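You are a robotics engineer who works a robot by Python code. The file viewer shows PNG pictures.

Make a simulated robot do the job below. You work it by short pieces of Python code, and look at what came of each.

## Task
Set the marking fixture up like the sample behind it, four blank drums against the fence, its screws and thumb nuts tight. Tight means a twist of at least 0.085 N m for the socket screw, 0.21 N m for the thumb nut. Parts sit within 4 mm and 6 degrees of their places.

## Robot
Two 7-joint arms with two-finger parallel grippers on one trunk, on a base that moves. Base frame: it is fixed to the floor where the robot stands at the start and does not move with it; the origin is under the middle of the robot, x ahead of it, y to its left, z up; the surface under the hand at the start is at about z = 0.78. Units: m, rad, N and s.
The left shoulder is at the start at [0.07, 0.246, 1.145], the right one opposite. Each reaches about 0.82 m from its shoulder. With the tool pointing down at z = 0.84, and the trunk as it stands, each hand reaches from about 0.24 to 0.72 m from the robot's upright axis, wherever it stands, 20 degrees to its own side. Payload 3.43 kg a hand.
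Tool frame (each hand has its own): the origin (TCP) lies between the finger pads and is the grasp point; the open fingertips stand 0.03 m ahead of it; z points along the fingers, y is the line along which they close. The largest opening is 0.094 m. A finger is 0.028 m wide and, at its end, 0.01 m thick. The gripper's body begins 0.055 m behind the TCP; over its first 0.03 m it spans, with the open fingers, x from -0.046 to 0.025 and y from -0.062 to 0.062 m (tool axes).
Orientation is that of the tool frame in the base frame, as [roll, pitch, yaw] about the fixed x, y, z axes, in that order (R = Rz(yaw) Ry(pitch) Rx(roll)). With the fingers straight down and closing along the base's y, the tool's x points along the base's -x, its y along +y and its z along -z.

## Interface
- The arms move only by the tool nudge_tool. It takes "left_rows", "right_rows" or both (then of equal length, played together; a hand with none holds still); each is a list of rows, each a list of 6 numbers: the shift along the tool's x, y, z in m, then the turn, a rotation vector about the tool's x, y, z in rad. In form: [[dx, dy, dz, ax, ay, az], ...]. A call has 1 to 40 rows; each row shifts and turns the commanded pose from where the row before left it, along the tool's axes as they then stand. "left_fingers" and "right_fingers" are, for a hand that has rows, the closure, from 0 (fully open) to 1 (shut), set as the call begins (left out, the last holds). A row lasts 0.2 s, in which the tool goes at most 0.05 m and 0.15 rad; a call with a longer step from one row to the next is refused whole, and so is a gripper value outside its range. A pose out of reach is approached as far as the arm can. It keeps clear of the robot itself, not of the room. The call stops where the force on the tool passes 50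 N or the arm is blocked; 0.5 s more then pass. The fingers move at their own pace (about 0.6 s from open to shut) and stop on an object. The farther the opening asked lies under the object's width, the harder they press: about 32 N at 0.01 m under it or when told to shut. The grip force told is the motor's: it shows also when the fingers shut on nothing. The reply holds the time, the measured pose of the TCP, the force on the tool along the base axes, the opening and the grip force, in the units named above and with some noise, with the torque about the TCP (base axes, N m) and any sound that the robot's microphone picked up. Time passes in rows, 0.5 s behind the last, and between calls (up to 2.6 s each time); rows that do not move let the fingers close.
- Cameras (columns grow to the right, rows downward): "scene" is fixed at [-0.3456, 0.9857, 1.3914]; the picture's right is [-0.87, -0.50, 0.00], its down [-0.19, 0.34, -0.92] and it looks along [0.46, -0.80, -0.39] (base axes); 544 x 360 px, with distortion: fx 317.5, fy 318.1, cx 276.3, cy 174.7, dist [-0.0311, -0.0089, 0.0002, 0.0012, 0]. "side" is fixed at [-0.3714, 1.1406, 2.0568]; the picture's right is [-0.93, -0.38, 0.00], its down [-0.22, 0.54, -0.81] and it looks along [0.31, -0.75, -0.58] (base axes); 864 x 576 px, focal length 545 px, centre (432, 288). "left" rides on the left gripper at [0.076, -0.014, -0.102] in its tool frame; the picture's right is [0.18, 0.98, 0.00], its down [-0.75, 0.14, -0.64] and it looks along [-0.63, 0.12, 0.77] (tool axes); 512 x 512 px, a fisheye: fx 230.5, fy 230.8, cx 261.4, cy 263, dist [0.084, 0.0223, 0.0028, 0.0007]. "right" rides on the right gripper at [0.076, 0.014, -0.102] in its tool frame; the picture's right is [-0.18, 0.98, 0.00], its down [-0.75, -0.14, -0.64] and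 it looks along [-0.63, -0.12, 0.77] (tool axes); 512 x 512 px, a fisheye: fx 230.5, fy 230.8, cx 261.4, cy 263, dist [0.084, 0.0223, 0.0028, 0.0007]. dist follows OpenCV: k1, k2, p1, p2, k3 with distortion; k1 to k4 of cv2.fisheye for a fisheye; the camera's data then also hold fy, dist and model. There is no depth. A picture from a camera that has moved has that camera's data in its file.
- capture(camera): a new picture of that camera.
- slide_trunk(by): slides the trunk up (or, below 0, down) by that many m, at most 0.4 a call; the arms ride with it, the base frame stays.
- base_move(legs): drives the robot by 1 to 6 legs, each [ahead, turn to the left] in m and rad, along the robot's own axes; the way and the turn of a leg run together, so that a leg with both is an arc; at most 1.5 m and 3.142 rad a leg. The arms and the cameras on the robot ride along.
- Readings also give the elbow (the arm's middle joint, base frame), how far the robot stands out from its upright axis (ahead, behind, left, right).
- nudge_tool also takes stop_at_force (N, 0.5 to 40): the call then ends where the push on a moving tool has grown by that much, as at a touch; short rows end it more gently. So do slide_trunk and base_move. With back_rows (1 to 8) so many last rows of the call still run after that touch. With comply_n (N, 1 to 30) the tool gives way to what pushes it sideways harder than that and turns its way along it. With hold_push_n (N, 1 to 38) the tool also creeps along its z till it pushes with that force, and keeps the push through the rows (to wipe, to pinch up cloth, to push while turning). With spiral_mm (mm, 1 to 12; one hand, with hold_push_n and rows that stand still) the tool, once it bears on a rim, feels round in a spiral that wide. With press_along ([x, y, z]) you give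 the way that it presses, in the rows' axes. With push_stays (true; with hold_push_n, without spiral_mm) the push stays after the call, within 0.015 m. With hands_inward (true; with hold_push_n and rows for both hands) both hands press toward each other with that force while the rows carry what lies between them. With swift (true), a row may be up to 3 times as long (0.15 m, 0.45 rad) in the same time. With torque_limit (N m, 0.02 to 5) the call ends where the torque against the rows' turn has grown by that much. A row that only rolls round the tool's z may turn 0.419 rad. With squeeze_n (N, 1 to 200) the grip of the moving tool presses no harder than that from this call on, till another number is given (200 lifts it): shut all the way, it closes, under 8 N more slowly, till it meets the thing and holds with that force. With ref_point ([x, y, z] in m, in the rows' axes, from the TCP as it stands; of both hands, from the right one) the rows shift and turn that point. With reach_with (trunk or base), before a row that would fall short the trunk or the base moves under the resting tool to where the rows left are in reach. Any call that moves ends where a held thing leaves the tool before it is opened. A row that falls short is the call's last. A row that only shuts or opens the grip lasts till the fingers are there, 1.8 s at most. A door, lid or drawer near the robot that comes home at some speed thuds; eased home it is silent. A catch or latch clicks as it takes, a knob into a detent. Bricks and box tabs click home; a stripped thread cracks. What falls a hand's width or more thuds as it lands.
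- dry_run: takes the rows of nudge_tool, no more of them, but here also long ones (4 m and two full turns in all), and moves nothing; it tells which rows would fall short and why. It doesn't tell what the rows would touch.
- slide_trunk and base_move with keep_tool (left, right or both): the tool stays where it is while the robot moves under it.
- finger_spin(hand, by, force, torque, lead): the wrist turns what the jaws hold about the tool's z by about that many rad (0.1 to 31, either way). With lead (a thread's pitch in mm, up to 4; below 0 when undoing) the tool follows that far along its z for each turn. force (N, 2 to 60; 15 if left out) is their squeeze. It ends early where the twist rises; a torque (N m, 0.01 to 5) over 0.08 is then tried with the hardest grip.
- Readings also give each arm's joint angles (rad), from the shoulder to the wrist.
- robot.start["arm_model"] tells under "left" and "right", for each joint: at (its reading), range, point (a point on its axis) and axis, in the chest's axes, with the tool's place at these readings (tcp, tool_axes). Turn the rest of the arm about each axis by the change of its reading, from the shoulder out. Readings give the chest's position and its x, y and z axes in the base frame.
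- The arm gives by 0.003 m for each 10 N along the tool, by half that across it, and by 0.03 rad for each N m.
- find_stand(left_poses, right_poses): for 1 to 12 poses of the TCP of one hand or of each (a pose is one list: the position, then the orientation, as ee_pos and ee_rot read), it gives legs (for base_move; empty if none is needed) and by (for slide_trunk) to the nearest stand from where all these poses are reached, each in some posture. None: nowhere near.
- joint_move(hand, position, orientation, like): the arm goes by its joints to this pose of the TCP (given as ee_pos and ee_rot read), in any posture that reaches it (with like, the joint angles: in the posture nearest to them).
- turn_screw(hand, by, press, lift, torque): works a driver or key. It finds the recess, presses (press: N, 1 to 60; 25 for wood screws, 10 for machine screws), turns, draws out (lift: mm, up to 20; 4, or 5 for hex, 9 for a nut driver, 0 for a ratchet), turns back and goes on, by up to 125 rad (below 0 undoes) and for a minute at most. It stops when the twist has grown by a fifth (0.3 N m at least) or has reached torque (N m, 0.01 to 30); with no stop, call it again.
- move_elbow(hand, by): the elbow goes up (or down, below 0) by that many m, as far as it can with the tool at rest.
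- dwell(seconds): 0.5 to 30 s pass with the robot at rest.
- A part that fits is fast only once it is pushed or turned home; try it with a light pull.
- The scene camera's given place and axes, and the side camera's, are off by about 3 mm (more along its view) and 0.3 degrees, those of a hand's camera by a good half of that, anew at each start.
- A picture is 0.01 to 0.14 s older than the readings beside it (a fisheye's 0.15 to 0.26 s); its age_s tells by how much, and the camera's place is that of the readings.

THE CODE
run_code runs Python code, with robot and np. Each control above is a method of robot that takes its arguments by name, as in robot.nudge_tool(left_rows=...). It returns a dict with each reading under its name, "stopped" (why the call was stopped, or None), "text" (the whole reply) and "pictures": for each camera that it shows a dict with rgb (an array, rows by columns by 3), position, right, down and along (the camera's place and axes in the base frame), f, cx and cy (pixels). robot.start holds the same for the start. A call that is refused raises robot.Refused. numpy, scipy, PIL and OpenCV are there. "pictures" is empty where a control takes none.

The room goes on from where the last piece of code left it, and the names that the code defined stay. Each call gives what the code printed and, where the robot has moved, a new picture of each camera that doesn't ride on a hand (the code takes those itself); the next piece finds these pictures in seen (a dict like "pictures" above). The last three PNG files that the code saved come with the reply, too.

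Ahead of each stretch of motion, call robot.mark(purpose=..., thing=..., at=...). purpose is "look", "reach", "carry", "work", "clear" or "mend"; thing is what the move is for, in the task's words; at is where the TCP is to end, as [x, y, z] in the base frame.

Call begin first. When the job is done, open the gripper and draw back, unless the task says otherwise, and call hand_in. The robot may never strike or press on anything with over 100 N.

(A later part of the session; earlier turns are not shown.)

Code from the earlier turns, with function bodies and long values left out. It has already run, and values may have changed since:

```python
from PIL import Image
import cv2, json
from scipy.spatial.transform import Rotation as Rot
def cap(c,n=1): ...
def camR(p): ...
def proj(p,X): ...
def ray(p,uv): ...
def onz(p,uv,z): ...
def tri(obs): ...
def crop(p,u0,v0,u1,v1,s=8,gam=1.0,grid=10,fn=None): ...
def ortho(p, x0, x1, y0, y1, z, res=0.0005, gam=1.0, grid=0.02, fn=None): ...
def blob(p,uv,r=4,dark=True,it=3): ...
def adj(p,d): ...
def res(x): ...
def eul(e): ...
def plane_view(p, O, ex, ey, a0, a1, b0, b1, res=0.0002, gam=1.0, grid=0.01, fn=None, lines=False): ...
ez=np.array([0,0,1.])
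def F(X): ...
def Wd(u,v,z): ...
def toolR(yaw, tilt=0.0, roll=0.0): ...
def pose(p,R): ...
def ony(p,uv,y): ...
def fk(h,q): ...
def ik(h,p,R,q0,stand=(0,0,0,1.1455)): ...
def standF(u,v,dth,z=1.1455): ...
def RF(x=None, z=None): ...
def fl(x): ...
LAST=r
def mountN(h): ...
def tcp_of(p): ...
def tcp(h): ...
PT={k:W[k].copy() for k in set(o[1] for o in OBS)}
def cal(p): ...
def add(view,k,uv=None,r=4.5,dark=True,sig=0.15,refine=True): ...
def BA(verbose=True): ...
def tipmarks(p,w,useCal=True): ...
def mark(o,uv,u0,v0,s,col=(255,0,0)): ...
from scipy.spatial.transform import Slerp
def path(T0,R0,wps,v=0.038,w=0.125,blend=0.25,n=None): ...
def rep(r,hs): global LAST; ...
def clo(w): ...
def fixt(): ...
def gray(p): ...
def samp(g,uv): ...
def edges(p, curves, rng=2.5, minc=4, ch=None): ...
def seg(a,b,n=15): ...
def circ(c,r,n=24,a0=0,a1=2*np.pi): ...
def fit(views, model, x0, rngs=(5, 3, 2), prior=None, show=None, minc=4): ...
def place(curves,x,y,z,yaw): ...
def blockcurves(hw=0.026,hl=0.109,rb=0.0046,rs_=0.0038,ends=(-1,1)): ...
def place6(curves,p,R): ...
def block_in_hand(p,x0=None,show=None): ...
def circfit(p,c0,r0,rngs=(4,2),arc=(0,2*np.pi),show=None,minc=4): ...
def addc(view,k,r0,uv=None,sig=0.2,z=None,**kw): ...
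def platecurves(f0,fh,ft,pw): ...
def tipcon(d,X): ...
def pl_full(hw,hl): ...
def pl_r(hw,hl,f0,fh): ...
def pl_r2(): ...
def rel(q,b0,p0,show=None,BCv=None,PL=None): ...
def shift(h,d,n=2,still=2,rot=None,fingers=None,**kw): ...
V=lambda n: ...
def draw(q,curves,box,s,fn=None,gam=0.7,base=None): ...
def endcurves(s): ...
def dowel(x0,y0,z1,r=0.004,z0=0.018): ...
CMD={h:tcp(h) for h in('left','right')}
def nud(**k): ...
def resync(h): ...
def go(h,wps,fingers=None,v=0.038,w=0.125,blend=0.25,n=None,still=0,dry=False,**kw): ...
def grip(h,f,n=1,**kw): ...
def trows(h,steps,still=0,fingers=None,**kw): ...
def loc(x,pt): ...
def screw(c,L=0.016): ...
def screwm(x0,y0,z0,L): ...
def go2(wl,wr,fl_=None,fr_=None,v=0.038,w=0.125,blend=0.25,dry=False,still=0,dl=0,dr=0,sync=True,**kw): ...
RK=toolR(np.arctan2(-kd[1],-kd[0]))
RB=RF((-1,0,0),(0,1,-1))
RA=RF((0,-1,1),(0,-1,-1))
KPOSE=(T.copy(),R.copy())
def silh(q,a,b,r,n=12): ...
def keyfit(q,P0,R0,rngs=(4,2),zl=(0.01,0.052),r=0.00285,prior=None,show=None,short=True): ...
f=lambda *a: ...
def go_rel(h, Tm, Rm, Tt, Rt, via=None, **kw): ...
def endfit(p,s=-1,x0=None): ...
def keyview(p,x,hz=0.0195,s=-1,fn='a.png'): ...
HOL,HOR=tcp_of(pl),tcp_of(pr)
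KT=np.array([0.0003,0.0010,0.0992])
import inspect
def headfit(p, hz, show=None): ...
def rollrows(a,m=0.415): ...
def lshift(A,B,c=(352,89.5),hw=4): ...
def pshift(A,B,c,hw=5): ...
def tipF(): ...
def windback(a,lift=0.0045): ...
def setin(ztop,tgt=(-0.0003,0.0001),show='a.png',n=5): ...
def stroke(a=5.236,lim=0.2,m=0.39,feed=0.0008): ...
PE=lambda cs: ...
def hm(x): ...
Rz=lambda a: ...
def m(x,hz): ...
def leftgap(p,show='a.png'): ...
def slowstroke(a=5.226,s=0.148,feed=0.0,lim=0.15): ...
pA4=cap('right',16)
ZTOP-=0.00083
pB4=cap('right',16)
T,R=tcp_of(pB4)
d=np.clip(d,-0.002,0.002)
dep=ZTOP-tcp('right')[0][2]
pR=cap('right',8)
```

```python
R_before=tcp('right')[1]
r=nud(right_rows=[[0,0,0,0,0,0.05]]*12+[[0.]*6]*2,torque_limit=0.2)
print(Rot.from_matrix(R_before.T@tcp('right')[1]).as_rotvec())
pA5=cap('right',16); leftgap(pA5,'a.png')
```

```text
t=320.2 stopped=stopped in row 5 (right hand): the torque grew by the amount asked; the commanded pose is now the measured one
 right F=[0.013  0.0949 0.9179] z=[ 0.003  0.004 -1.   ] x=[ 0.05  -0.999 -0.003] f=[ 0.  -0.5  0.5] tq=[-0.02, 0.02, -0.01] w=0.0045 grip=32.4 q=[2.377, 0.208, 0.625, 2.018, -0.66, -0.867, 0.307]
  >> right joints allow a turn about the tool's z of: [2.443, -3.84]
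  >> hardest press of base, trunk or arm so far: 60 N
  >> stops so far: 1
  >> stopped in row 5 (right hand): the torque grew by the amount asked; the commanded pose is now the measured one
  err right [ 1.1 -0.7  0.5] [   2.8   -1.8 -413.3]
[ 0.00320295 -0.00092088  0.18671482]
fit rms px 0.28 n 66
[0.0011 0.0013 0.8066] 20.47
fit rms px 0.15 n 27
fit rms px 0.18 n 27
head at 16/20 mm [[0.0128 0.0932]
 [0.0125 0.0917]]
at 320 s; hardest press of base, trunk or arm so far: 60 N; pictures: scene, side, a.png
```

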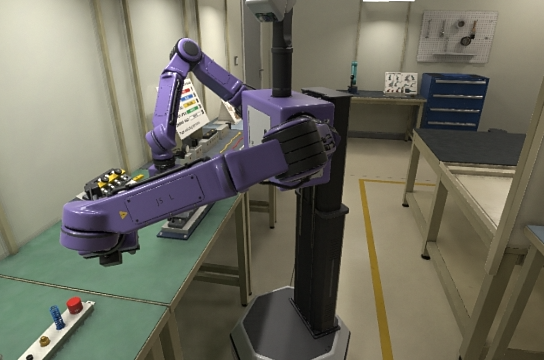

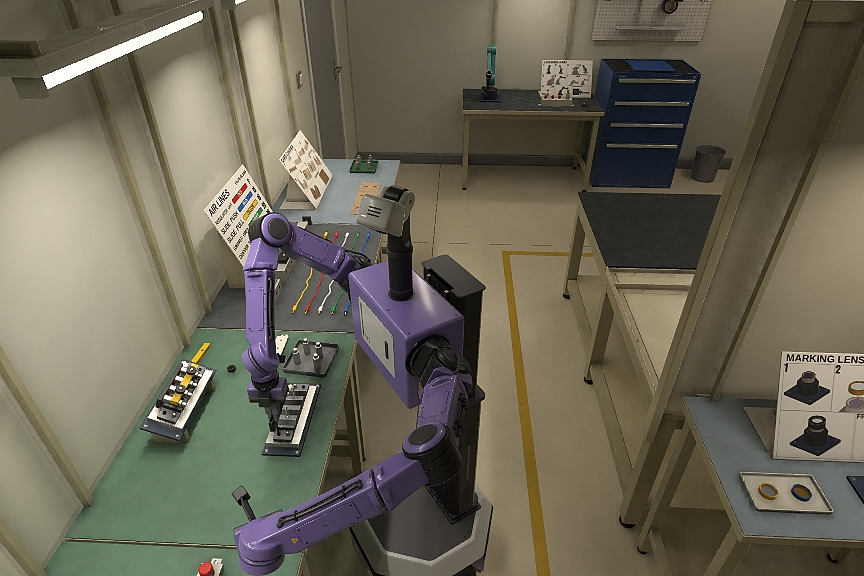

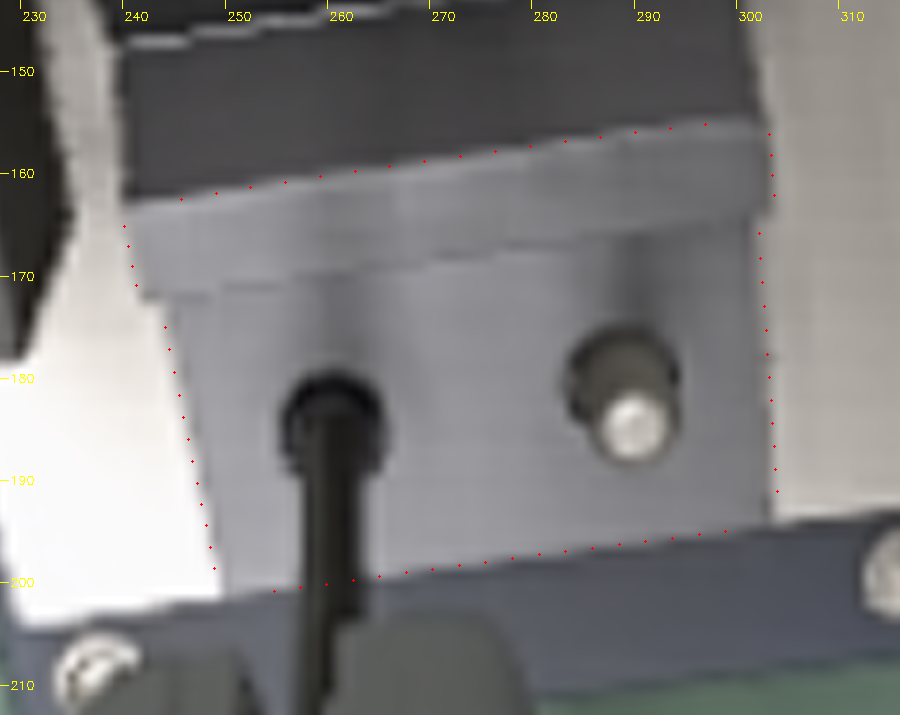

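```python
print(HOL,HOR); print(KPOSE,RK)
b0=np.array([0.1023,0.0671,0]); b1=np.array([0.105,0.073,0]); Q=Rz(0.938-0.433)
mv=lambda P_:(b1+Q@(np.array(P_[0])-b0),Q@P_[1])
HL2,HR2=mv(HOL),mv(HOR); print(F(HL2[0]),F(HR2[0]))
print('key tip in left tool',HOL[1].T@(HOR[0]+HOR[1]@KT-HOL[0]))
```

```text
(array([0.51085455, 0.27512737, 0.96209377]), array([[ 0.23635259, -0.94375498,  0.23122282],
       [-0.66956003, -0.33063705, -0.66510789],
       [ 0.70414971,  0.00238242, -0.71004754]])) (array([0.53618198, 0.19718271, 1.00402907]), array([[-0.94810083, -0.22268266, -0.22697412],
       [-0.31795692,  0.67038776,  0.67043542],
       [ 0.00286633,  0.70780837, -0.70639868]]))
(array([0.61204183, 0.24278835, 0.81079948]), array([[ 3.84652295e-01, -9.23055070e-01, -3.45685388e-03],
       [-9.23061316e-01, -3.84652132e-01, -7.38454233e-04],
       [-6.48052289e-04,  3.47493620e-03, -9.99993752e-01]])) [[ 0.38034941 -0.92484287  0.        ]
 [-0.92484287 -0.38034941  0.        ]
 [ 0.          0.         -1.        ]]
[-0.01152843  0.20729692  0.96209377] [0.02663557 0.13476859 1.00402907]
key tip in left tool [-0.01149763  0.00135131  0.02723472]
at 320 s; hardest press of base, trunk or arm so far: 60 N; pictures: none, as the robot has not moved
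```

```python
resync('right'); resync('left'); T0,R0=CMD['right']
HR2=(HR2[0],Q@RB); HL2=(HL2[0],Q@RA)
tipw=HR2[0]+HR2[1]@KT
TLg=tipw-HL2[1]@np.array([-0.015,0.0016,0.0265])
wr_=[(T0+[0,0,0.05],R0),(HR2[0]+[0,0,-0.005],Slerp([0,1],Rot.from_matrix([R0,HR2[1]]))(0.35).as_matrix()),HR2]
wl_=[(TLg-HL2[1][:,2]*0.10,HL2[1]),(TLg-HL2[1][:,2]*0.04,HL2[1])]
a=path(*CMD['right'],wr_); print(len(a),np.round(a[:4],4))
go2(wl_,wr_,dry=True,dl=3)
rowsR=[[0,0,-0.003,0,0,-0.01],[0,0,-0.006,0,0,0]]
T1=T0+R0@np.array([0,0,-0.009]); R1_=R0@Rz(-0.01)
rowsR+=path(T1,R1_,wr_)+[[0.]*6]*3
rowsL=[[0.]*6]*3+path(*CMD['left'],wl_,n=len(rowsR)-6)+[[0.]*6]*3
print(len(rowsR),len(rowsL),robot.dry_run(left_rows=rowsL,right_rows=rowsR)['text'])
```

```text
15 [[-0.     -0.     -0.0073 -0.     -0.      0.    ]
 [-0.0001 -0.0001 -0.0216 -0.0004 -0.0003  0.0006]
 [-0.0044 -0.0018 -0.0239 -0.0272 -0.0167  0.041 ]
 [-0.0101 -0.0033 -0.0083 -0.0614 -0.0378  0.0925]]
15 every row is in reach
20 20 every row is in reach
at 320 s; hardest press of base, trunk or arm so far: 60 N; pictures: scene, side
```

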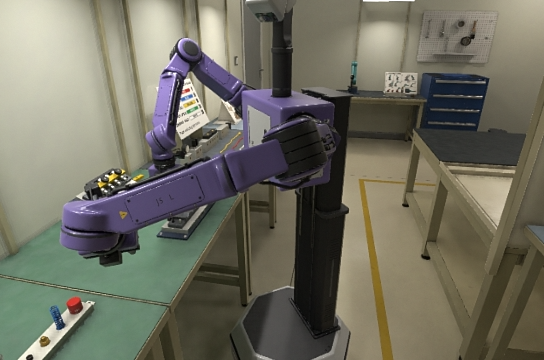

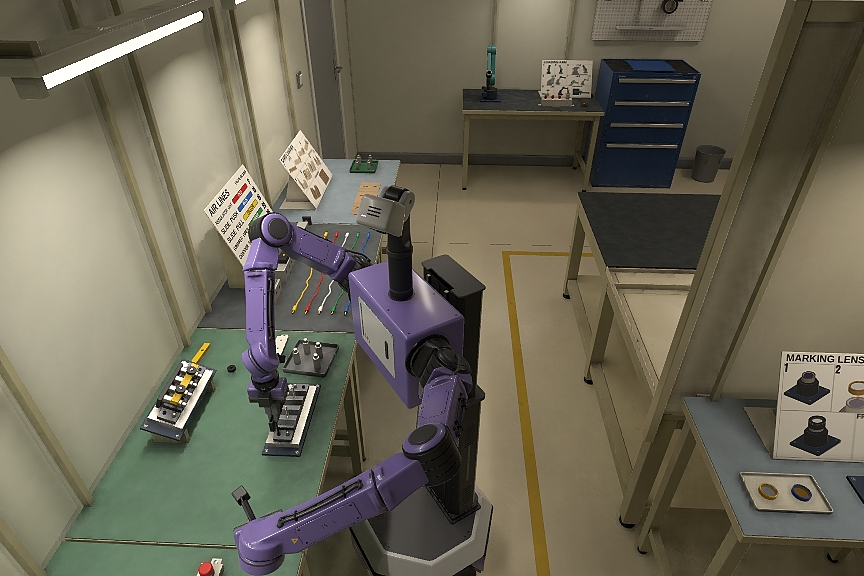

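```python
robot.mark(purpose='carry',thing='hex key',at=[float(a) for a in HR2[0]])
r=nud(left_rows=rowsL,right_rows=rowsR,left_fingers=clo(0.03))
pl=cap('left',8); pr=cap('right',4); ql=cal(pl); TLc,RLc=tcp_of(pl); TRc,RRc=tcp_of(pr)
P0=TRc+RRc@np.array([KT[0],KT[1],0.007])
Pk,Rk=keyfit(ql,P0,RRc,zl=(0.035,0.09),prior=[0.003,0.003,0.003,0.02,0.02,0.02],show='a.png')
print('tip in left (believed)',(RLc.T@(TRc+RRc@KT-TLc)).round(4),'fit',(RLc.T@(Pk+Rk@[0,0,0.0922]-TLc)).round(4),(RLc.T@Rk).round(3))
Image.fromarray(np.hstack([np.clip(a['rgb'],0,255).astype(np.uint8) for a in (pl,pr)])).save('b.png')
```

```text
t=324.3 stopped=None
 left F=[-0.0232  0.2303  0.9918] z=[ 0.34  -0.62  -0.707] x=[ 0.344 -0.618  0.707] f=[-0.8 -0.6  0.3] tq=[0.02, -0.03, 0.01] w=0.0304 grip=0.0 q=[2.18, 0.682, 0.789, 1.904, -0.143, -0.761, 2.035]
 right F=[0.0258 0.1353 1.0042] z=[-0.344  0.617 -0.708] x=[-0.874 -0.486  0.001] f=[-0.2  0.1 -0.6] tq=[0.01, 0.02, 0.01] w=0.0043 grip=31.3 q=[2.372, 0.696, 0.635, 2.065, -0.138, -0.545, 0.513]
  >> left joints allow a turn about the tool's z of: [5.934, -1.745]
  >> right joints allow a turn about the tool's z of: [3.316, -4.363]
  >> hardest press of base, trunk or arm so far: 60 N
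  >> stops so far: 1
  err left [ 0.9  1.  -0.4] [-3.   0.1 -1.8]
  err right [-0.8  0.5  0.2] [ 1.4  2.2 -1.1]
fit rms px 0.22 n 58
tip in left (believed) [-0.0149  0.0033  0.0659] fit [-0.0128  0.0038  0.0826] [[ 0.012 -0.166 -0.986]
 [ 1.    -0.007  0.014]
 [-0.009 -0.986  0.166]]
at 324 s; hardest press of base, trunk or arm so far: 60 N; pictures: scene, side, a.png, b.png
```

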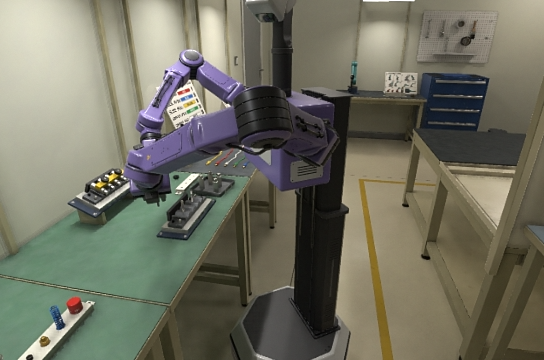

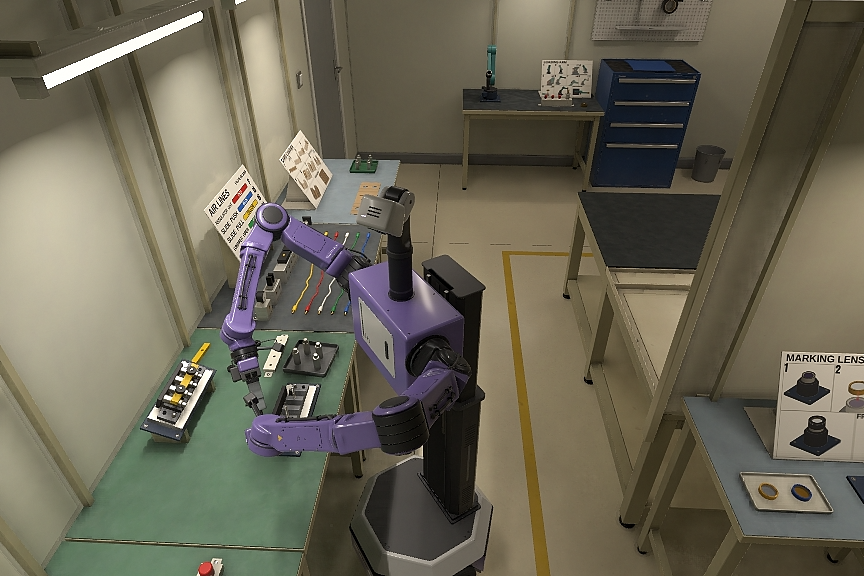

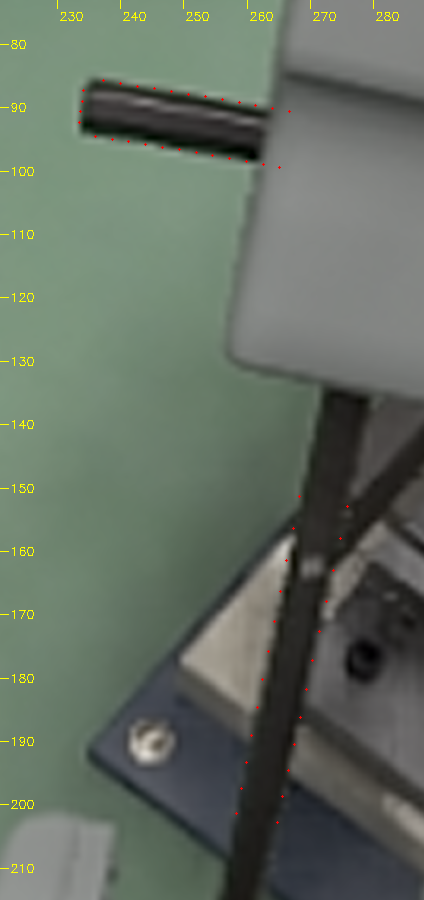

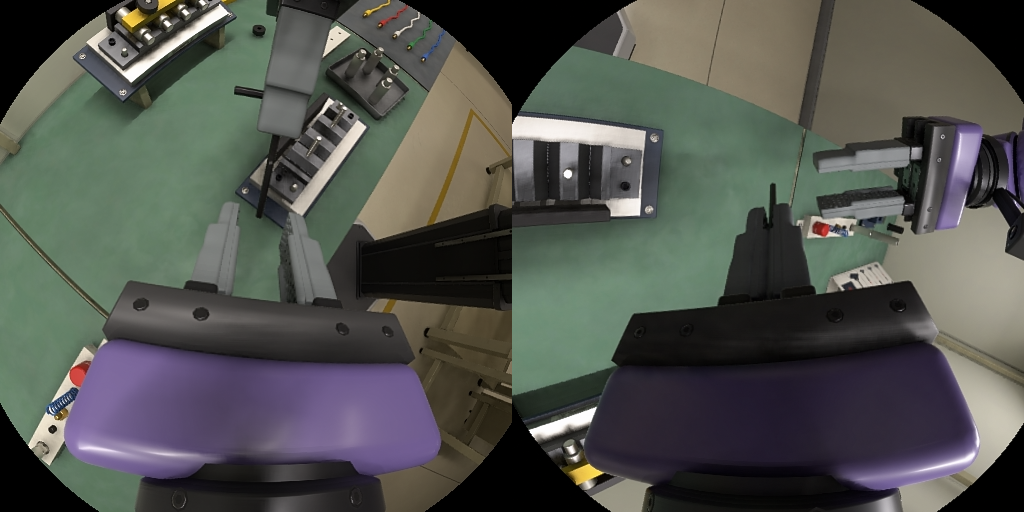

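```python
pr=cap('right',8); qr=cal(pr)
w=0.0152
cv=place6([seg((-0.0125,0.0016+s*w,0.03),(0.0125,0.0016+s*w,0.03),8) for s in(-1,1)]+[seg((-0.0125,0.0016+s*(w+0.01),0.03),(0.0125,0.0016+s*(w+0.01),0.03),8) for s in(-1,1)],TLc,RLc)+place6([circ(KT,0.0027)],TRc,RRc)
draw(qr,cv,(245,140,345,230),9,'a.png',gam=0.6);
```

```text
at 324 s; hardest press of base, trunk or arm so far: 60 N; pictures: a.png
```

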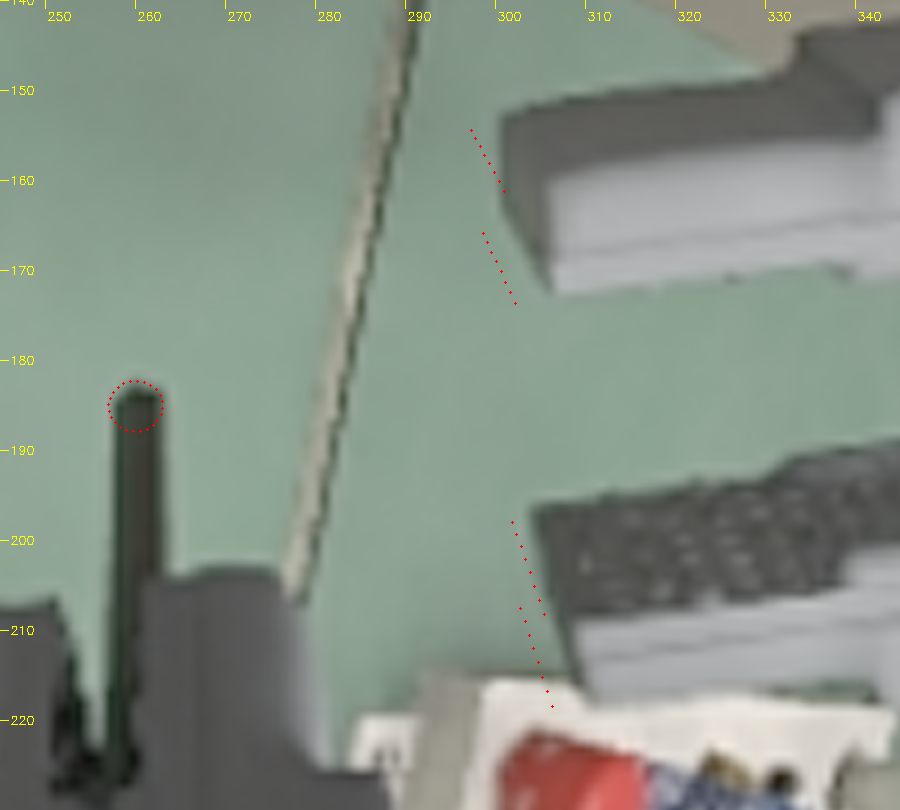

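```python
Tg=TLc+RLc@np.array([0,0.0013,0.0426])
robot.mark(purpose='reach',thing='hex key',at=[float(a) for a in Tg])
CMD['left']=(TLc,CMD['left'][1])
r=go('left',[(Tg,CMD['left'][1])],still=3,v=0.02,fingers=clo(0.018))
pl=cap('left',8); pr=cap('right',8); ql=cal(pl); qr=cal(pr); TLc,RLc=tcp_of(pl); TRc,RRc=tcp_of(pr)
print('tip in left (believed)',(RLc.T@(TRc+RRc@KT-TLc)).round(4))
w=0.009
cv=place6([seg((-0.0125,0.0016+s*w,0.03),(0.0125,0.0016+s*w,0.03),8) for s in(-1,1)]+[seg((-0.0125,0.0016+s*(w+0.01),0.03),(0.0125,0.0016+s*(w+0.01),0.03),8) for s in(-1,1)],TLc,RLc)+place6([circ(KT,0.0027)],TRc,RRc)
Image.fromarray(np.hstack([draw(qr,cv,(235,155,305,230),8,gam=0.6),crop(ql,220,175,295,250,8,0.6,10)])).save('a.png')
```

```text
t=326.2 stopped=None
 left F=[-0.0102  0.2036  0.963 ] z=[ 0.339 -0.62  -0.707] x=[ 0.344 -0.618  0.707] f=[0.1 0.1 0.3] tq=[0.04, -0.03, 0.01] w=0.0186 grip=0.0 q=[2.091, 0.597, 0.817, 1.883, -0.183, -0.653, 2.016]
  >> left joints allow a turn about the tool's z of: [5.934, -1.745]
  >> hardest press of base, trunk or arm so far: 60 N
  >> stops so far: 1
  err left [-0.3  0.4  1.3] [-2.8 -0.3 -1.4]
tip in left (believed) [-0.0155  0.0018  0.0247]
at 326 s; hardest press of base, trunk or arm so far: 60 N; pictures: scene, side, a.png
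```

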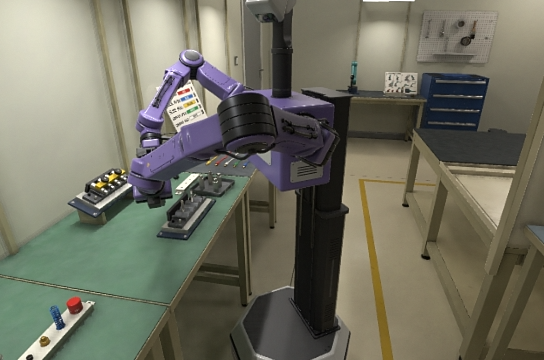

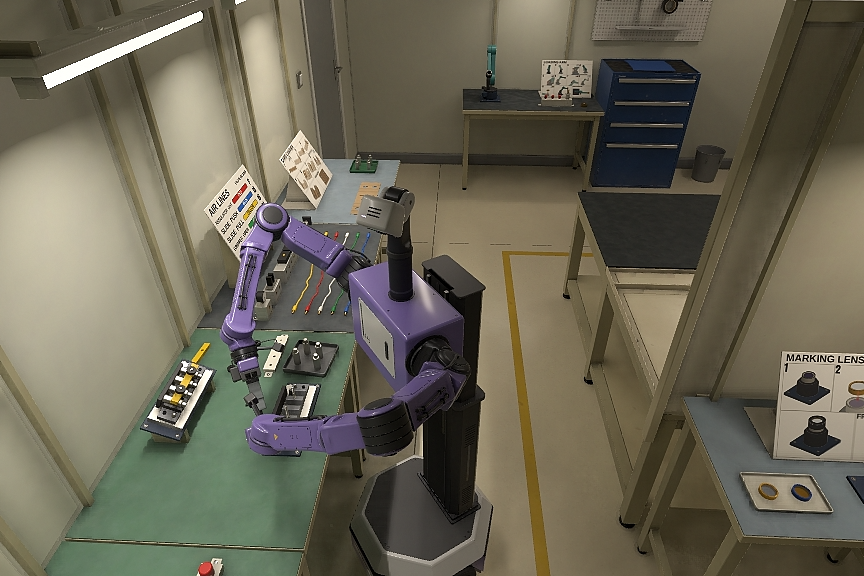

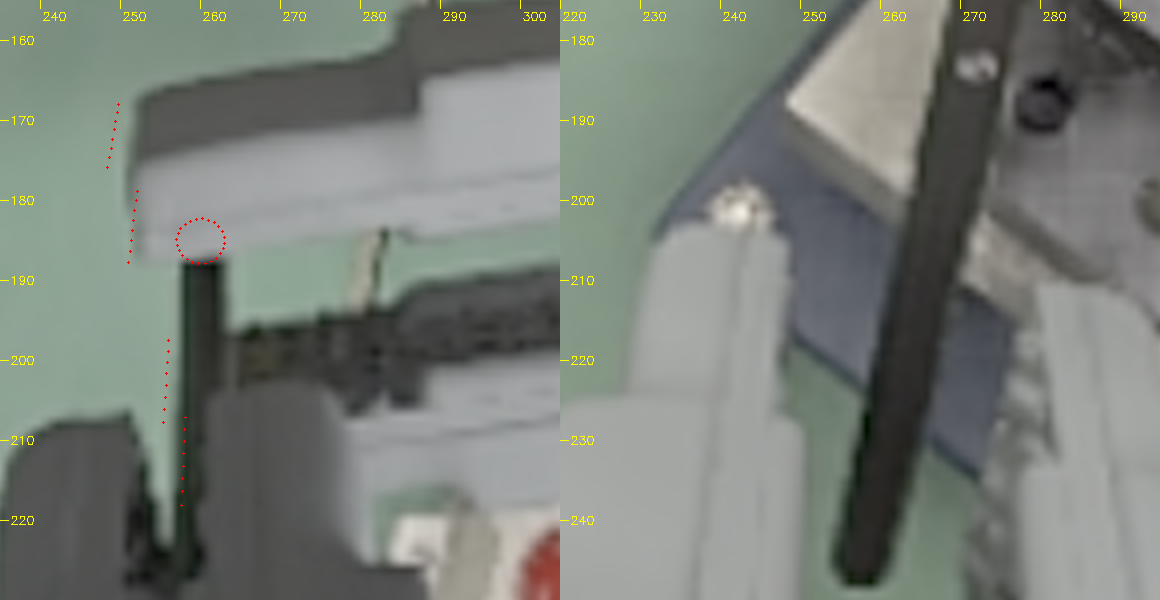

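```python
r=grip('left',1.0,1); rep(r,['right'])
print(PT.keys())
for k in PT:
    if k.startswith(('D','N','B','tr','T')): print(k,F(PT[k]).round(4))
```

```text
t=326.8 stopped=None
 left F=[-0.0101  0.2036  0.9628] z=[ 0.338 -0.621 -0.707] x=[ 0.343 -0.618  0.707] f=[-0.8 -1.2 -0.3] tq=[0.01, 0.02, -0.02] w=0.0044 grip=31.9 q=[2.089, 0.597, 0.817, 1.881, -0.183, -0.653, 2.016]
  >> left joints allow a turn about the tool's z of: [5.934, -1.745]
  >> hardest press of base, trunk or arm so far: 60 N
  >> stops so far: 1
  err left [-0.1  0.2  0.6] [-2.9 -0.2 -0.7]
t=326.8 stopped=None
 right F=[0.0262 0.1354 1.0043] z=[-0.342  0.618 -0.708] x=[-0.875 -0.485 -0.001] f=[ 0.7 -0.4  1. ] tq=[-0.01, -0.04, -0.08] w=0.0043 grip=32.0 q=[2.375, 0.696, 0.635, 2.065, -0.138, -0.545, 0.513]
  >> left joints allow a turn about the tool's z of: [5.934, -1.745]
  >> hardest press of base, trunk or arm so far: 60 N
  >> stops so far: 1
dict_keys(['nl', 'P2t', 'bNs', 'D1', 'D4', 'P2b', 'Kl', 'c1', 'D2', 'D3', 'N1', 'c2', 'Kb', 'bFb', 'S1', 'S2', 'fl', 'nr', 'Ks', 'Bh', 'P1t', 'rk', 'fr', 'bNb', 'stN', 'stF', 'P1b', 'bFs', 'N2', 'Bh2'])
D1 [-0.0272 -0.21    0.847 ]
D4 [ 0.0242 -0.2842  0.847 ]
D2 [-0.0233 -0.2647  0.8479]
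D3 [ 0.046  -0.2339  0.8454]
N1 [ 0.2112 -0.3177  0.7953]
Bh [ 0.3908 -0.275   0.7887]
N2 [ 0.2561 -0.1899  0.7937]
Bh2 [ 0.3945 -0.1982  0.7921]
at 327 s; hardest press of base, trunk or arm so far: 60 N; pictures: scene, side
```

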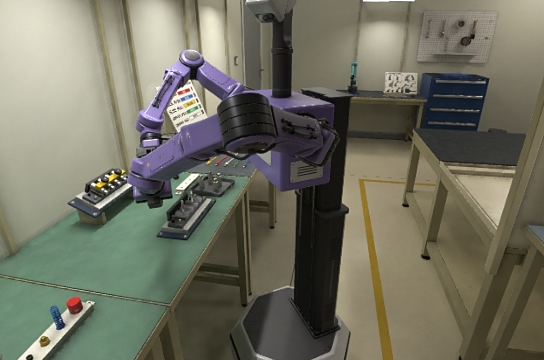

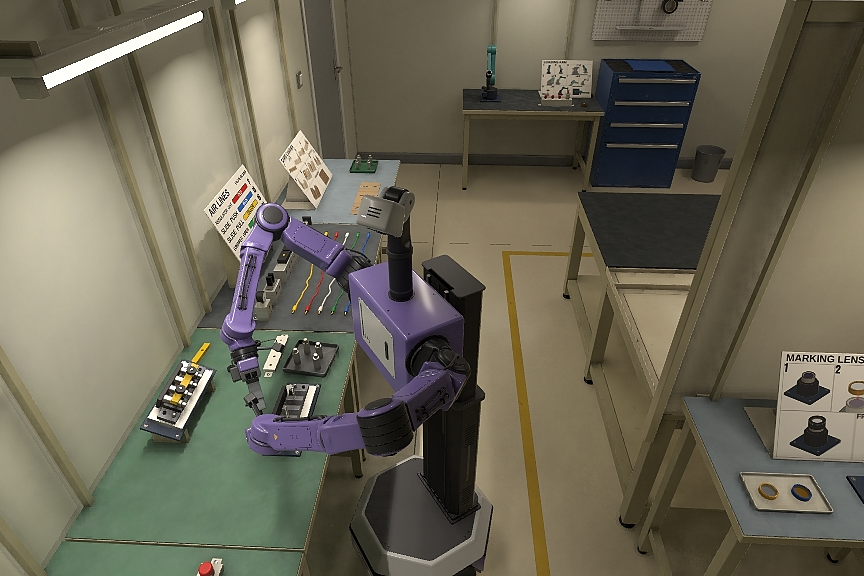

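```python
pS=cap('side',8); qS=cal(pS); pC=cap('scene',8); qC=cal(pC)
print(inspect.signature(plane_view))
o=crop(qS,225,210,385,400,5,0.8,20)
for u in np.arange(-0.1,0.31,0.1):
    for v in np.arange(-0.7,-0.09,0.1):
        a=proj(qS,Wd(u,v,0.782)[None])[0]; mark(o,a,225,210,5); cv2.putText(o,'%.1f,%.1f'%(u,v),(int((a[0]-225)*5)+3,int((a[1]-210)*5)-3),0,0.33,(255,255,0),1)
Image.fromarray(o).save('a.png')
stand=(0.105,0.073,0.938,1.149)
qc=np.array(LAST['right_joint angles'])
def Rside(t=10,yaw=0): 
    t=np.radians(t); y=np.radians(yaw); return RF((0,0,1),(np.sin(y)*np.cos(t),np.cos(y)*np.cos(t),-np.sin(t)))
DR={k:F(PT[k])[:2] for k in('D1','D2','D3','D4')}
T0,R0=CMD['right']
for yaw in (0,20,-20):
  for k in DR:
    Rg=Rside(10,yaw); Tg=Wd(*DR[k],0.836)-Rg[:,2]*0.027
    q_,e_,pts=ik('right',Tg,Rg,qc,stand)
    rows=path(T0,R0,[(T0-R0[:,2]*0.06,R0),(Tg-Rg[:,2]*0.06+[0,0,0.08],Rg),(Tg-Rg[:,2]*0.05,Rg),(Tg,Rg)],v=0.045,w=0.14)
    print(yaw,k,q_.round(2),round(e_,4),'elbow',F(pts[3]).round(2),'wrist',F(pts[5]).round(2),len(rows),robot.dry_run(right_rows=rows)['text'][:200])
```

```text
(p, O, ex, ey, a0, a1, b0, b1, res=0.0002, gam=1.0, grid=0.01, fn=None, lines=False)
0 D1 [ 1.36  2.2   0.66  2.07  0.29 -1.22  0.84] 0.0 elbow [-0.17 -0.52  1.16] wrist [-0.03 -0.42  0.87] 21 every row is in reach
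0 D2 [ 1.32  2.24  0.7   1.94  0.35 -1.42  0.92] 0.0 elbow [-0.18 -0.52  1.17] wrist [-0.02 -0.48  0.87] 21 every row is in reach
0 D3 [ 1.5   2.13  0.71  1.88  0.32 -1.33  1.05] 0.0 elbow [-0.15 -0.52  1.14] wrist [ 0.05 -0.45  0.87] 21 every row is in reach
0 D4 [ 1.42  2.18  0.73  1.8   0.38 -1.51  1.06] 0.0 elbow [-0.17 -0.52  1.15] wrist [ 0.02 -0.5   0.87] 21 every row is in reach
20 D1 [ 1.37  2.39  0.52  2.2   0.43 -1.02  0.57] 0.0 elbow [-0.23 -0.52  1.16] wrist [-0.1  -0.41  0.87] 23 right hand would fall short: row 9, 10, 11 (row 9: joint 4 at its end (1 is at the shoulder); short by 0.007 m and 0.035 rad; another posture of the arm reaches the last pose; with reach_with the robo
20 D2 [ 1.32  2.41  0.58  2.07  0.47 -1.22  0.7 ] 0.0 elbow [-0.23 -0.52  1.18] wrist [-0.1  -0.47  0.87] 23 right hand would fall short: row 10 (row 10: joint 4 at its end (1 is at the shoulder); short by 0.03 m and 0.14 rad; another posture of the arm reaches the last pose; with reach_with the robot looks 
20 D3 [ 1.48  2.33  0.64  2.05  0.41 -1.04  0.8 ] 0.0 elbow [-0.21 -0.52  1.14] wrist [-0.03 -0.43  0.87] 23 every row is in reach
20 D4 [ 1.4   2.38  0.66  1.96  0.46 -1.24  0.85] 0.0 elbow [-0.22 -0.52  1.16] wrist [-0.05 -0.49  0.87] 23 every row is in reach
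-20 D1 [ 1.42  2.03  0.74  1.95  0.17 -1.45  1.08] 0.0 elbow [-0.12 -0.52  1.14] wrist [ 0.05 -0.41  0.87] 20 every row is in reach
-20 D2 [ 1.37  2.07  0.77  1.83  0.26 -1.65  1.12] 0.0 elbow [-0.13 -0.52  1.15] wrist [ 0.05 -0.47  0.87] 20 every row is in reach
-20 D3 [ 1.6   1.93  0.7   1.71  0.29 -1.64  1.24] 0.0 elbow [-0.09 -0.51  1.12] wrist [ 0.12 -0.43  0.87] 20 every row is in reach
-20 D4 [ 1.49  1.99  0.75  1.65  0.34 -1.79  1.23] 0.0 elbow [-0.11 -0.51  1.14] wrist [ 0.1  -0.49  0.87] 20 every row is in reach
at 327 s; hardest press of base, trunk or arm so far: 60 N; pictures: scene, side, a.png
```

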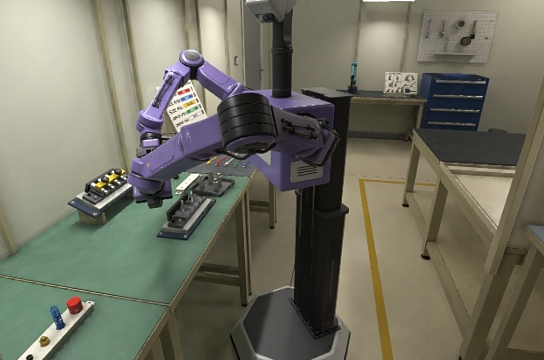

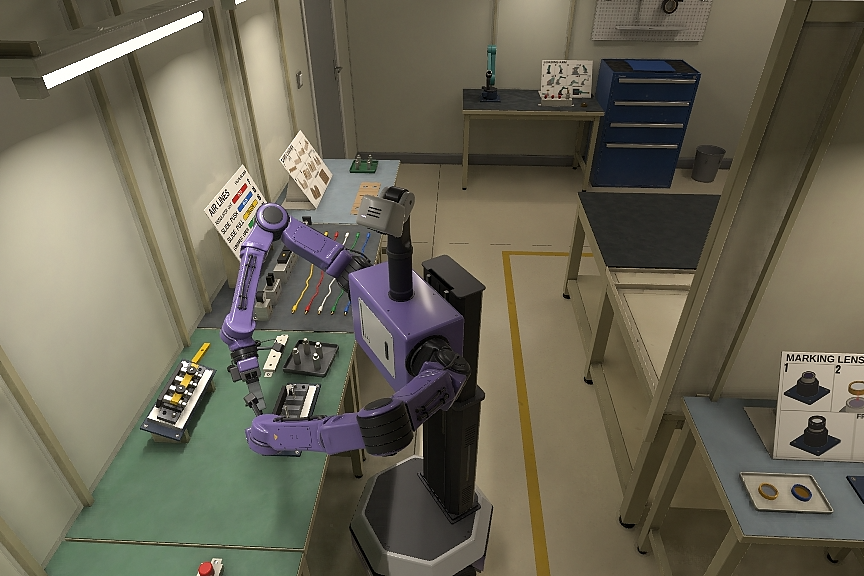

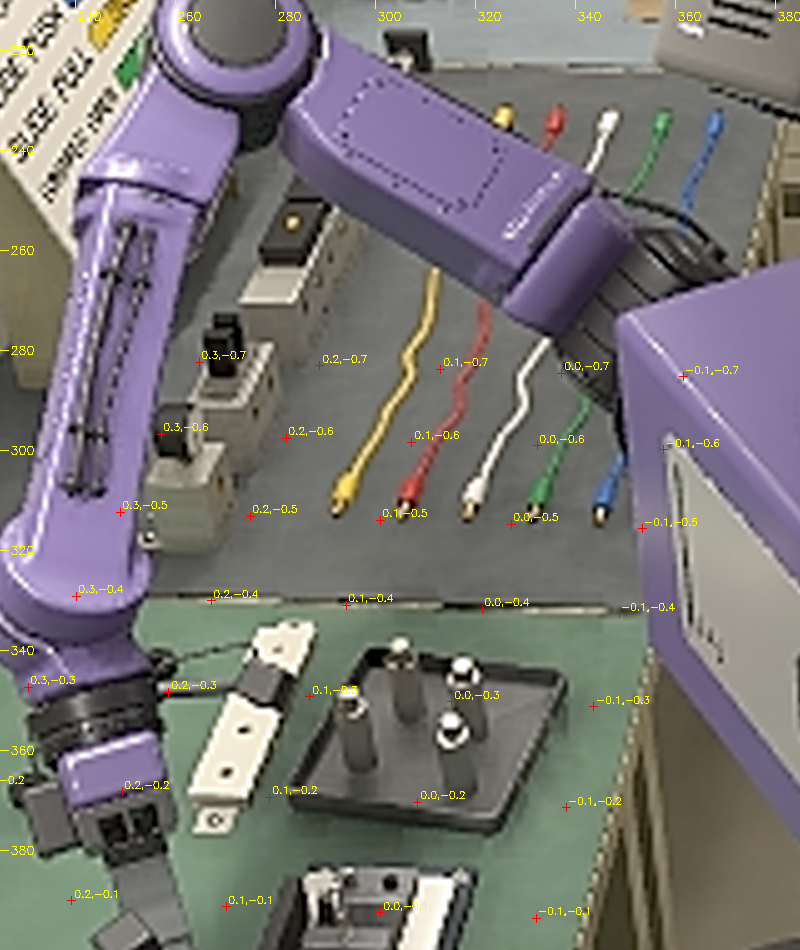

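```python
RG=Rside(10,0)
def pregrasp(k,back,up=0.0): return Wd(*DR[k],0.836+up)-RG[:,2]*(0.027+back)-RG[:,1]*0.0016
T0,R0=CMD['right']; TL0,RL0=CMD['left']
wr_=[(T0-R0[:,2]*0.07,R0),(pregrasp('D4',0.03,0.11),Slerp([0,1],Rot.from_matrix([R0,RG]))(0.85).as_matrix()),(pregrasp('D4',0.045,0.03),RG)]
rowsR=path(T0,R0,wr_,v=0.04,w=0.13)+[[0.]*6]*3
rl=path(TL0,RL0,[(TL0-RL0[:,2]*0.11,RL0)],v=0.025); rowsL=[[0.]*6]*4+rl; rowsL+=[[0.]*6]*(len(rowsR)-len(rowsL))
print(len(rowsR),np.round(rowsR[:4],3),robot.dry_run(left_rows=rowsL,right_rows=rowsR)['text'])
# lowest points along the way
T,R=T0,R0; 
for row in rowsR[:-3]:
    T=T+R@np.array(row[:3]); R=R@Rot.from_rotvec(row[3:]).as_matrix(); print(F(T+R@[0,0,0.03]).round(3),end=' ')
```

```text
23 [[ 0.    -0.    -0.008 -0.     0.     0.   ]
 [ 0.    -0.    -0.023 -0.     0.     0.   ]
 [ 0.003 -0.004 -0.034 -0.008  0.001  0.017]
 [ 0.013 -0.019 -0.019 -0.043  0.006  0.086]] every row is in reach
[0.019 0.149 0.988] [0.026 0.135 1.004] [0.037 0.11  1.026] [0.037 0.081 1.027] [0.035 0.049 1.021] [0.033 0.018 1.015] [ 0.03  -0.013  1.009] [ 0.028 -0.045  1.003] [ 0.027 -0.076  0.997] [ 0.025 -0.107  0.991] [ 0.024 -0.139  0.984] [ 0.023 -0.17   0.978] [ 0.021 -0.202  0.972] [ 0.021 -0.234  0.966] [ 0.02  -0.265  0.959] [ 0.019 -0.296  0.952] [ 0.02  -0.314  0.931] [ 0.021 -0.321  0.899] [ 0.022 -0.324  0.88 ] [ 0.023 -0.326  0.873]
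at 327 s; hardest press of base, trunk or arm so far: 60 N; pictures: scene, side
```

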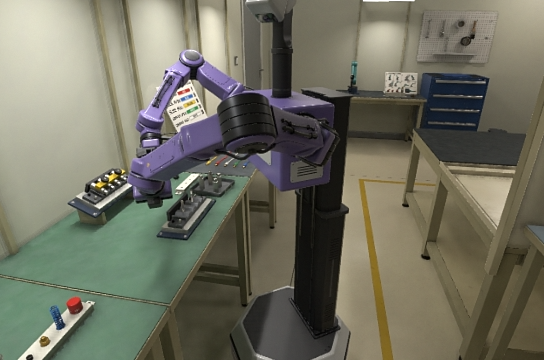

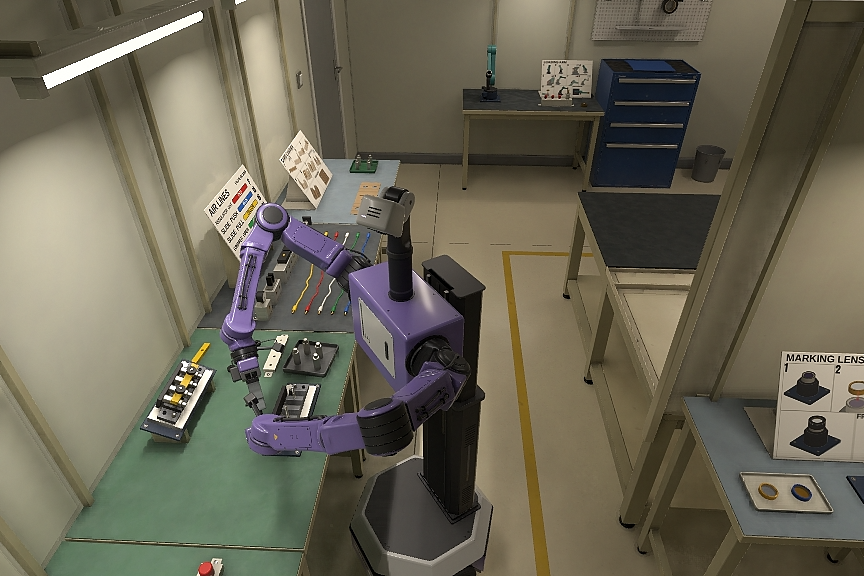

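```python
robot.mark(purpose='clear',thing='hex key',at=[float(a) for a in T0-R0[:,2]*0.07])
grip('right',clo(0.036),1)
robot.mark(purpose='reach',thing='blank drum',at=[float(a) for a in pregrasp('D4',0.0)])
r=nud(left_rows=rowsL,right_rows=rowsR)
pD1=cap('right',10); pl=cap('left',4)
Image.fromarray(np.hstack([np.clip(a['rgb'],0,255).astype(np.uint8) for a in (pl,pD1)])).save('b.png')
crop(cal(pD1),190,120,350,290,6,0.7,10,'a.png');
```

```text
t=327.4 stopped=None
 right F=[0.0251 0.1348 1.0036] z=[-0.343  0.618 -0.707] x=[-0.874 -0.486 -0.001] f=[-0.3  0.1 -1.2] tq=[0.0, 0.02, 0.0] w=0.0363 grip=0.0 q=[2.377, 0.698, 0.634, 2.066, -0.138, -0.545, 0.513]
  >> right joints allow a turn about the tool's z of: [3.316, -4.363]
  >> hardest press of base, trunk or arm so far: 60 N
  >> stops so far: 1
  err right [-1.2 -0.2 -0.5] [-0.4  0.6 -2.3]
t=332.6 stopped=None
 left F=[-0.0477  0.2693  1.0404] z=[ 0.338 -0.619 -0.709] x=[ 0.346 -0.619  0.705] f=[ 0.3  0.1 -1.2] tq=[0.02, 0.02, 0.01] w=0.0044 grip=31.5 q=[2.299, 0.824, 0.777, 1.911, -0.119, -0.967, 2.124]
 right F=[ 0.0215 -0.3542  0.8772] z=[-0.001  0.985 -0.172] x=[-0.002  0.172  0.985] f=[-0.1  0.  -0.4] tq=[-0.01, -0.02, -0.02] w=0.0363 grip=0.0 q=[1.398, 2.309, 0.866, 1.784, 0.372, -1.682, 1.251]
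  >> left joints allow a turn about the tool's z of: [5.934, -1.571]
  >> right joints allow a turn about the tool's z of: [2.094, -4.538]
  >> hardest press of base, trunk or arm so far: 60 N
  >> stops so far: 1
  err left [-0.3 -2.3  0.1] [-1.7 -2.3 -2.5]
  err right [-0.9  1.  -1. ] [ 0.9  1.1 -2. ]
at 333 s; hardest press of base, trunk or arm so far: 60 N; pictures: scene, side, b.png, a.png
```

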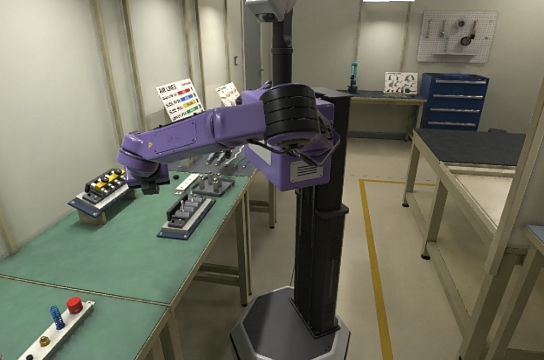

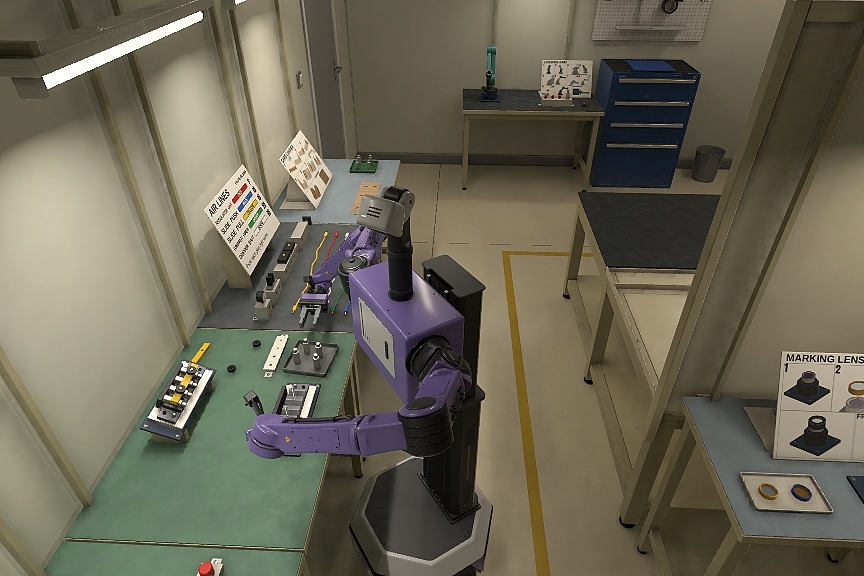

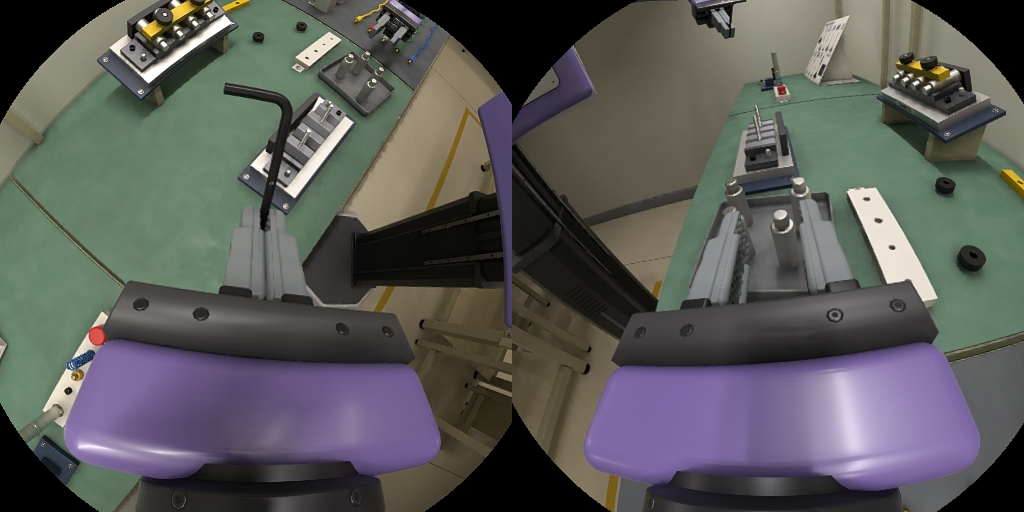

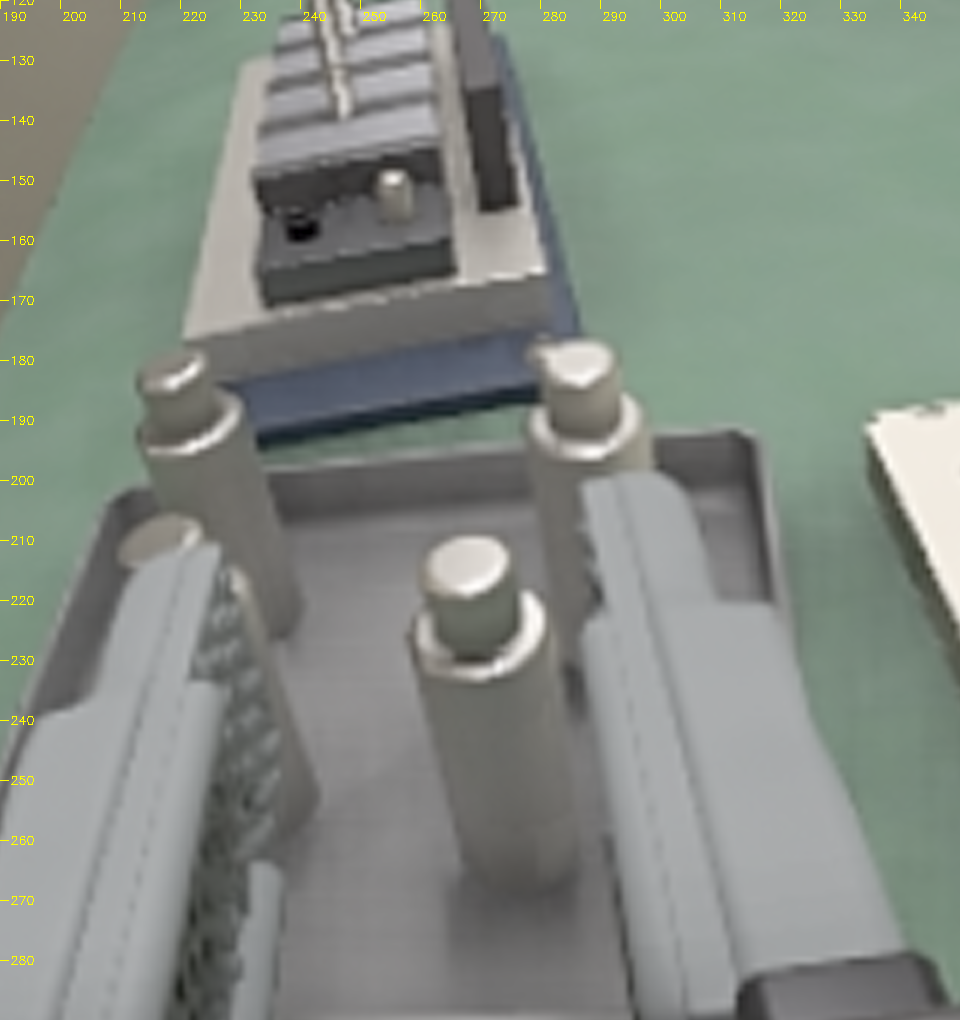

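```python
def drumcurves(q,B,ax,R_=0.01,L=0.05,r=0.006,l=0.015,lo=0.004,base=True,hi=0.004):
    # B: centre of the wide end, ax: unit axis toward the pin
    B=np.array(B); ax=np.array(ax,float); c=q['position']-(B+ax*L); e1=c-ax*(c@ax); e1/=np.linalg.norm(e1); e2=np.cross(ax,e1); M=np.array([e1,e2,ax]).T
    cs=[circ((0,0,L+l-0.0004),r-0.0002,12,np.pi/2+0.15,1.5*np.pi)]
    if base: cs+=[circ((0,0,0.0003),R_-0.0002,10,-1.2,1.4)]
    cs+=[circ((0,0,L-0.0005),R_-0.0002,4,1.7,2.3),circ((0,0,L-0.0005),R_-0.0002,4,-2.15,-1.55)]
    out=place6(cs,B,M)+silh(q,B+ax*lo,B+ax*(L-hi),R_,14)+silh(q,B+ax*(L+0.009),B+ax*(L+l-0.002),r,4)
    out+=place6([circ((0,0,L),r,8,-1.0,1.25),circ((0,0,L-0.0005),R_-0.0002,10,-1.2,1.4),circ((0,0,L+l-0.0004),r-0.0002,8,-1.0,1.25)],B,M)
    return out
qD1=cal(pD1)
x0=[*Wd(*DR['D4'],0.7825),0.01,0.05,0.006,0.015]
draw(qD1,drumcurves(qD1,x0[:3],ez),(250,200,295,275),12,'b.png')
xd=fit([qD1],lambda x:drumcurves(qD1,x[:3],ez,*x[3:]),x0,rngs=(5,3,2,1.5),prior=[.01,.01,.001,.002,.005,.002,.003],show='a.png'); print(F(xd[:3]).round(4),xd[3:].round(4))
```

```text
fit rms px 0.38 n 98
[ 0.0256 -0.2849  0.7825] [0.0106 0.0539 0.0065 0.0122]
at 333 s; hardest press of base, trunk or arm so far: 60 N; pictures: b.png, a.png
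```

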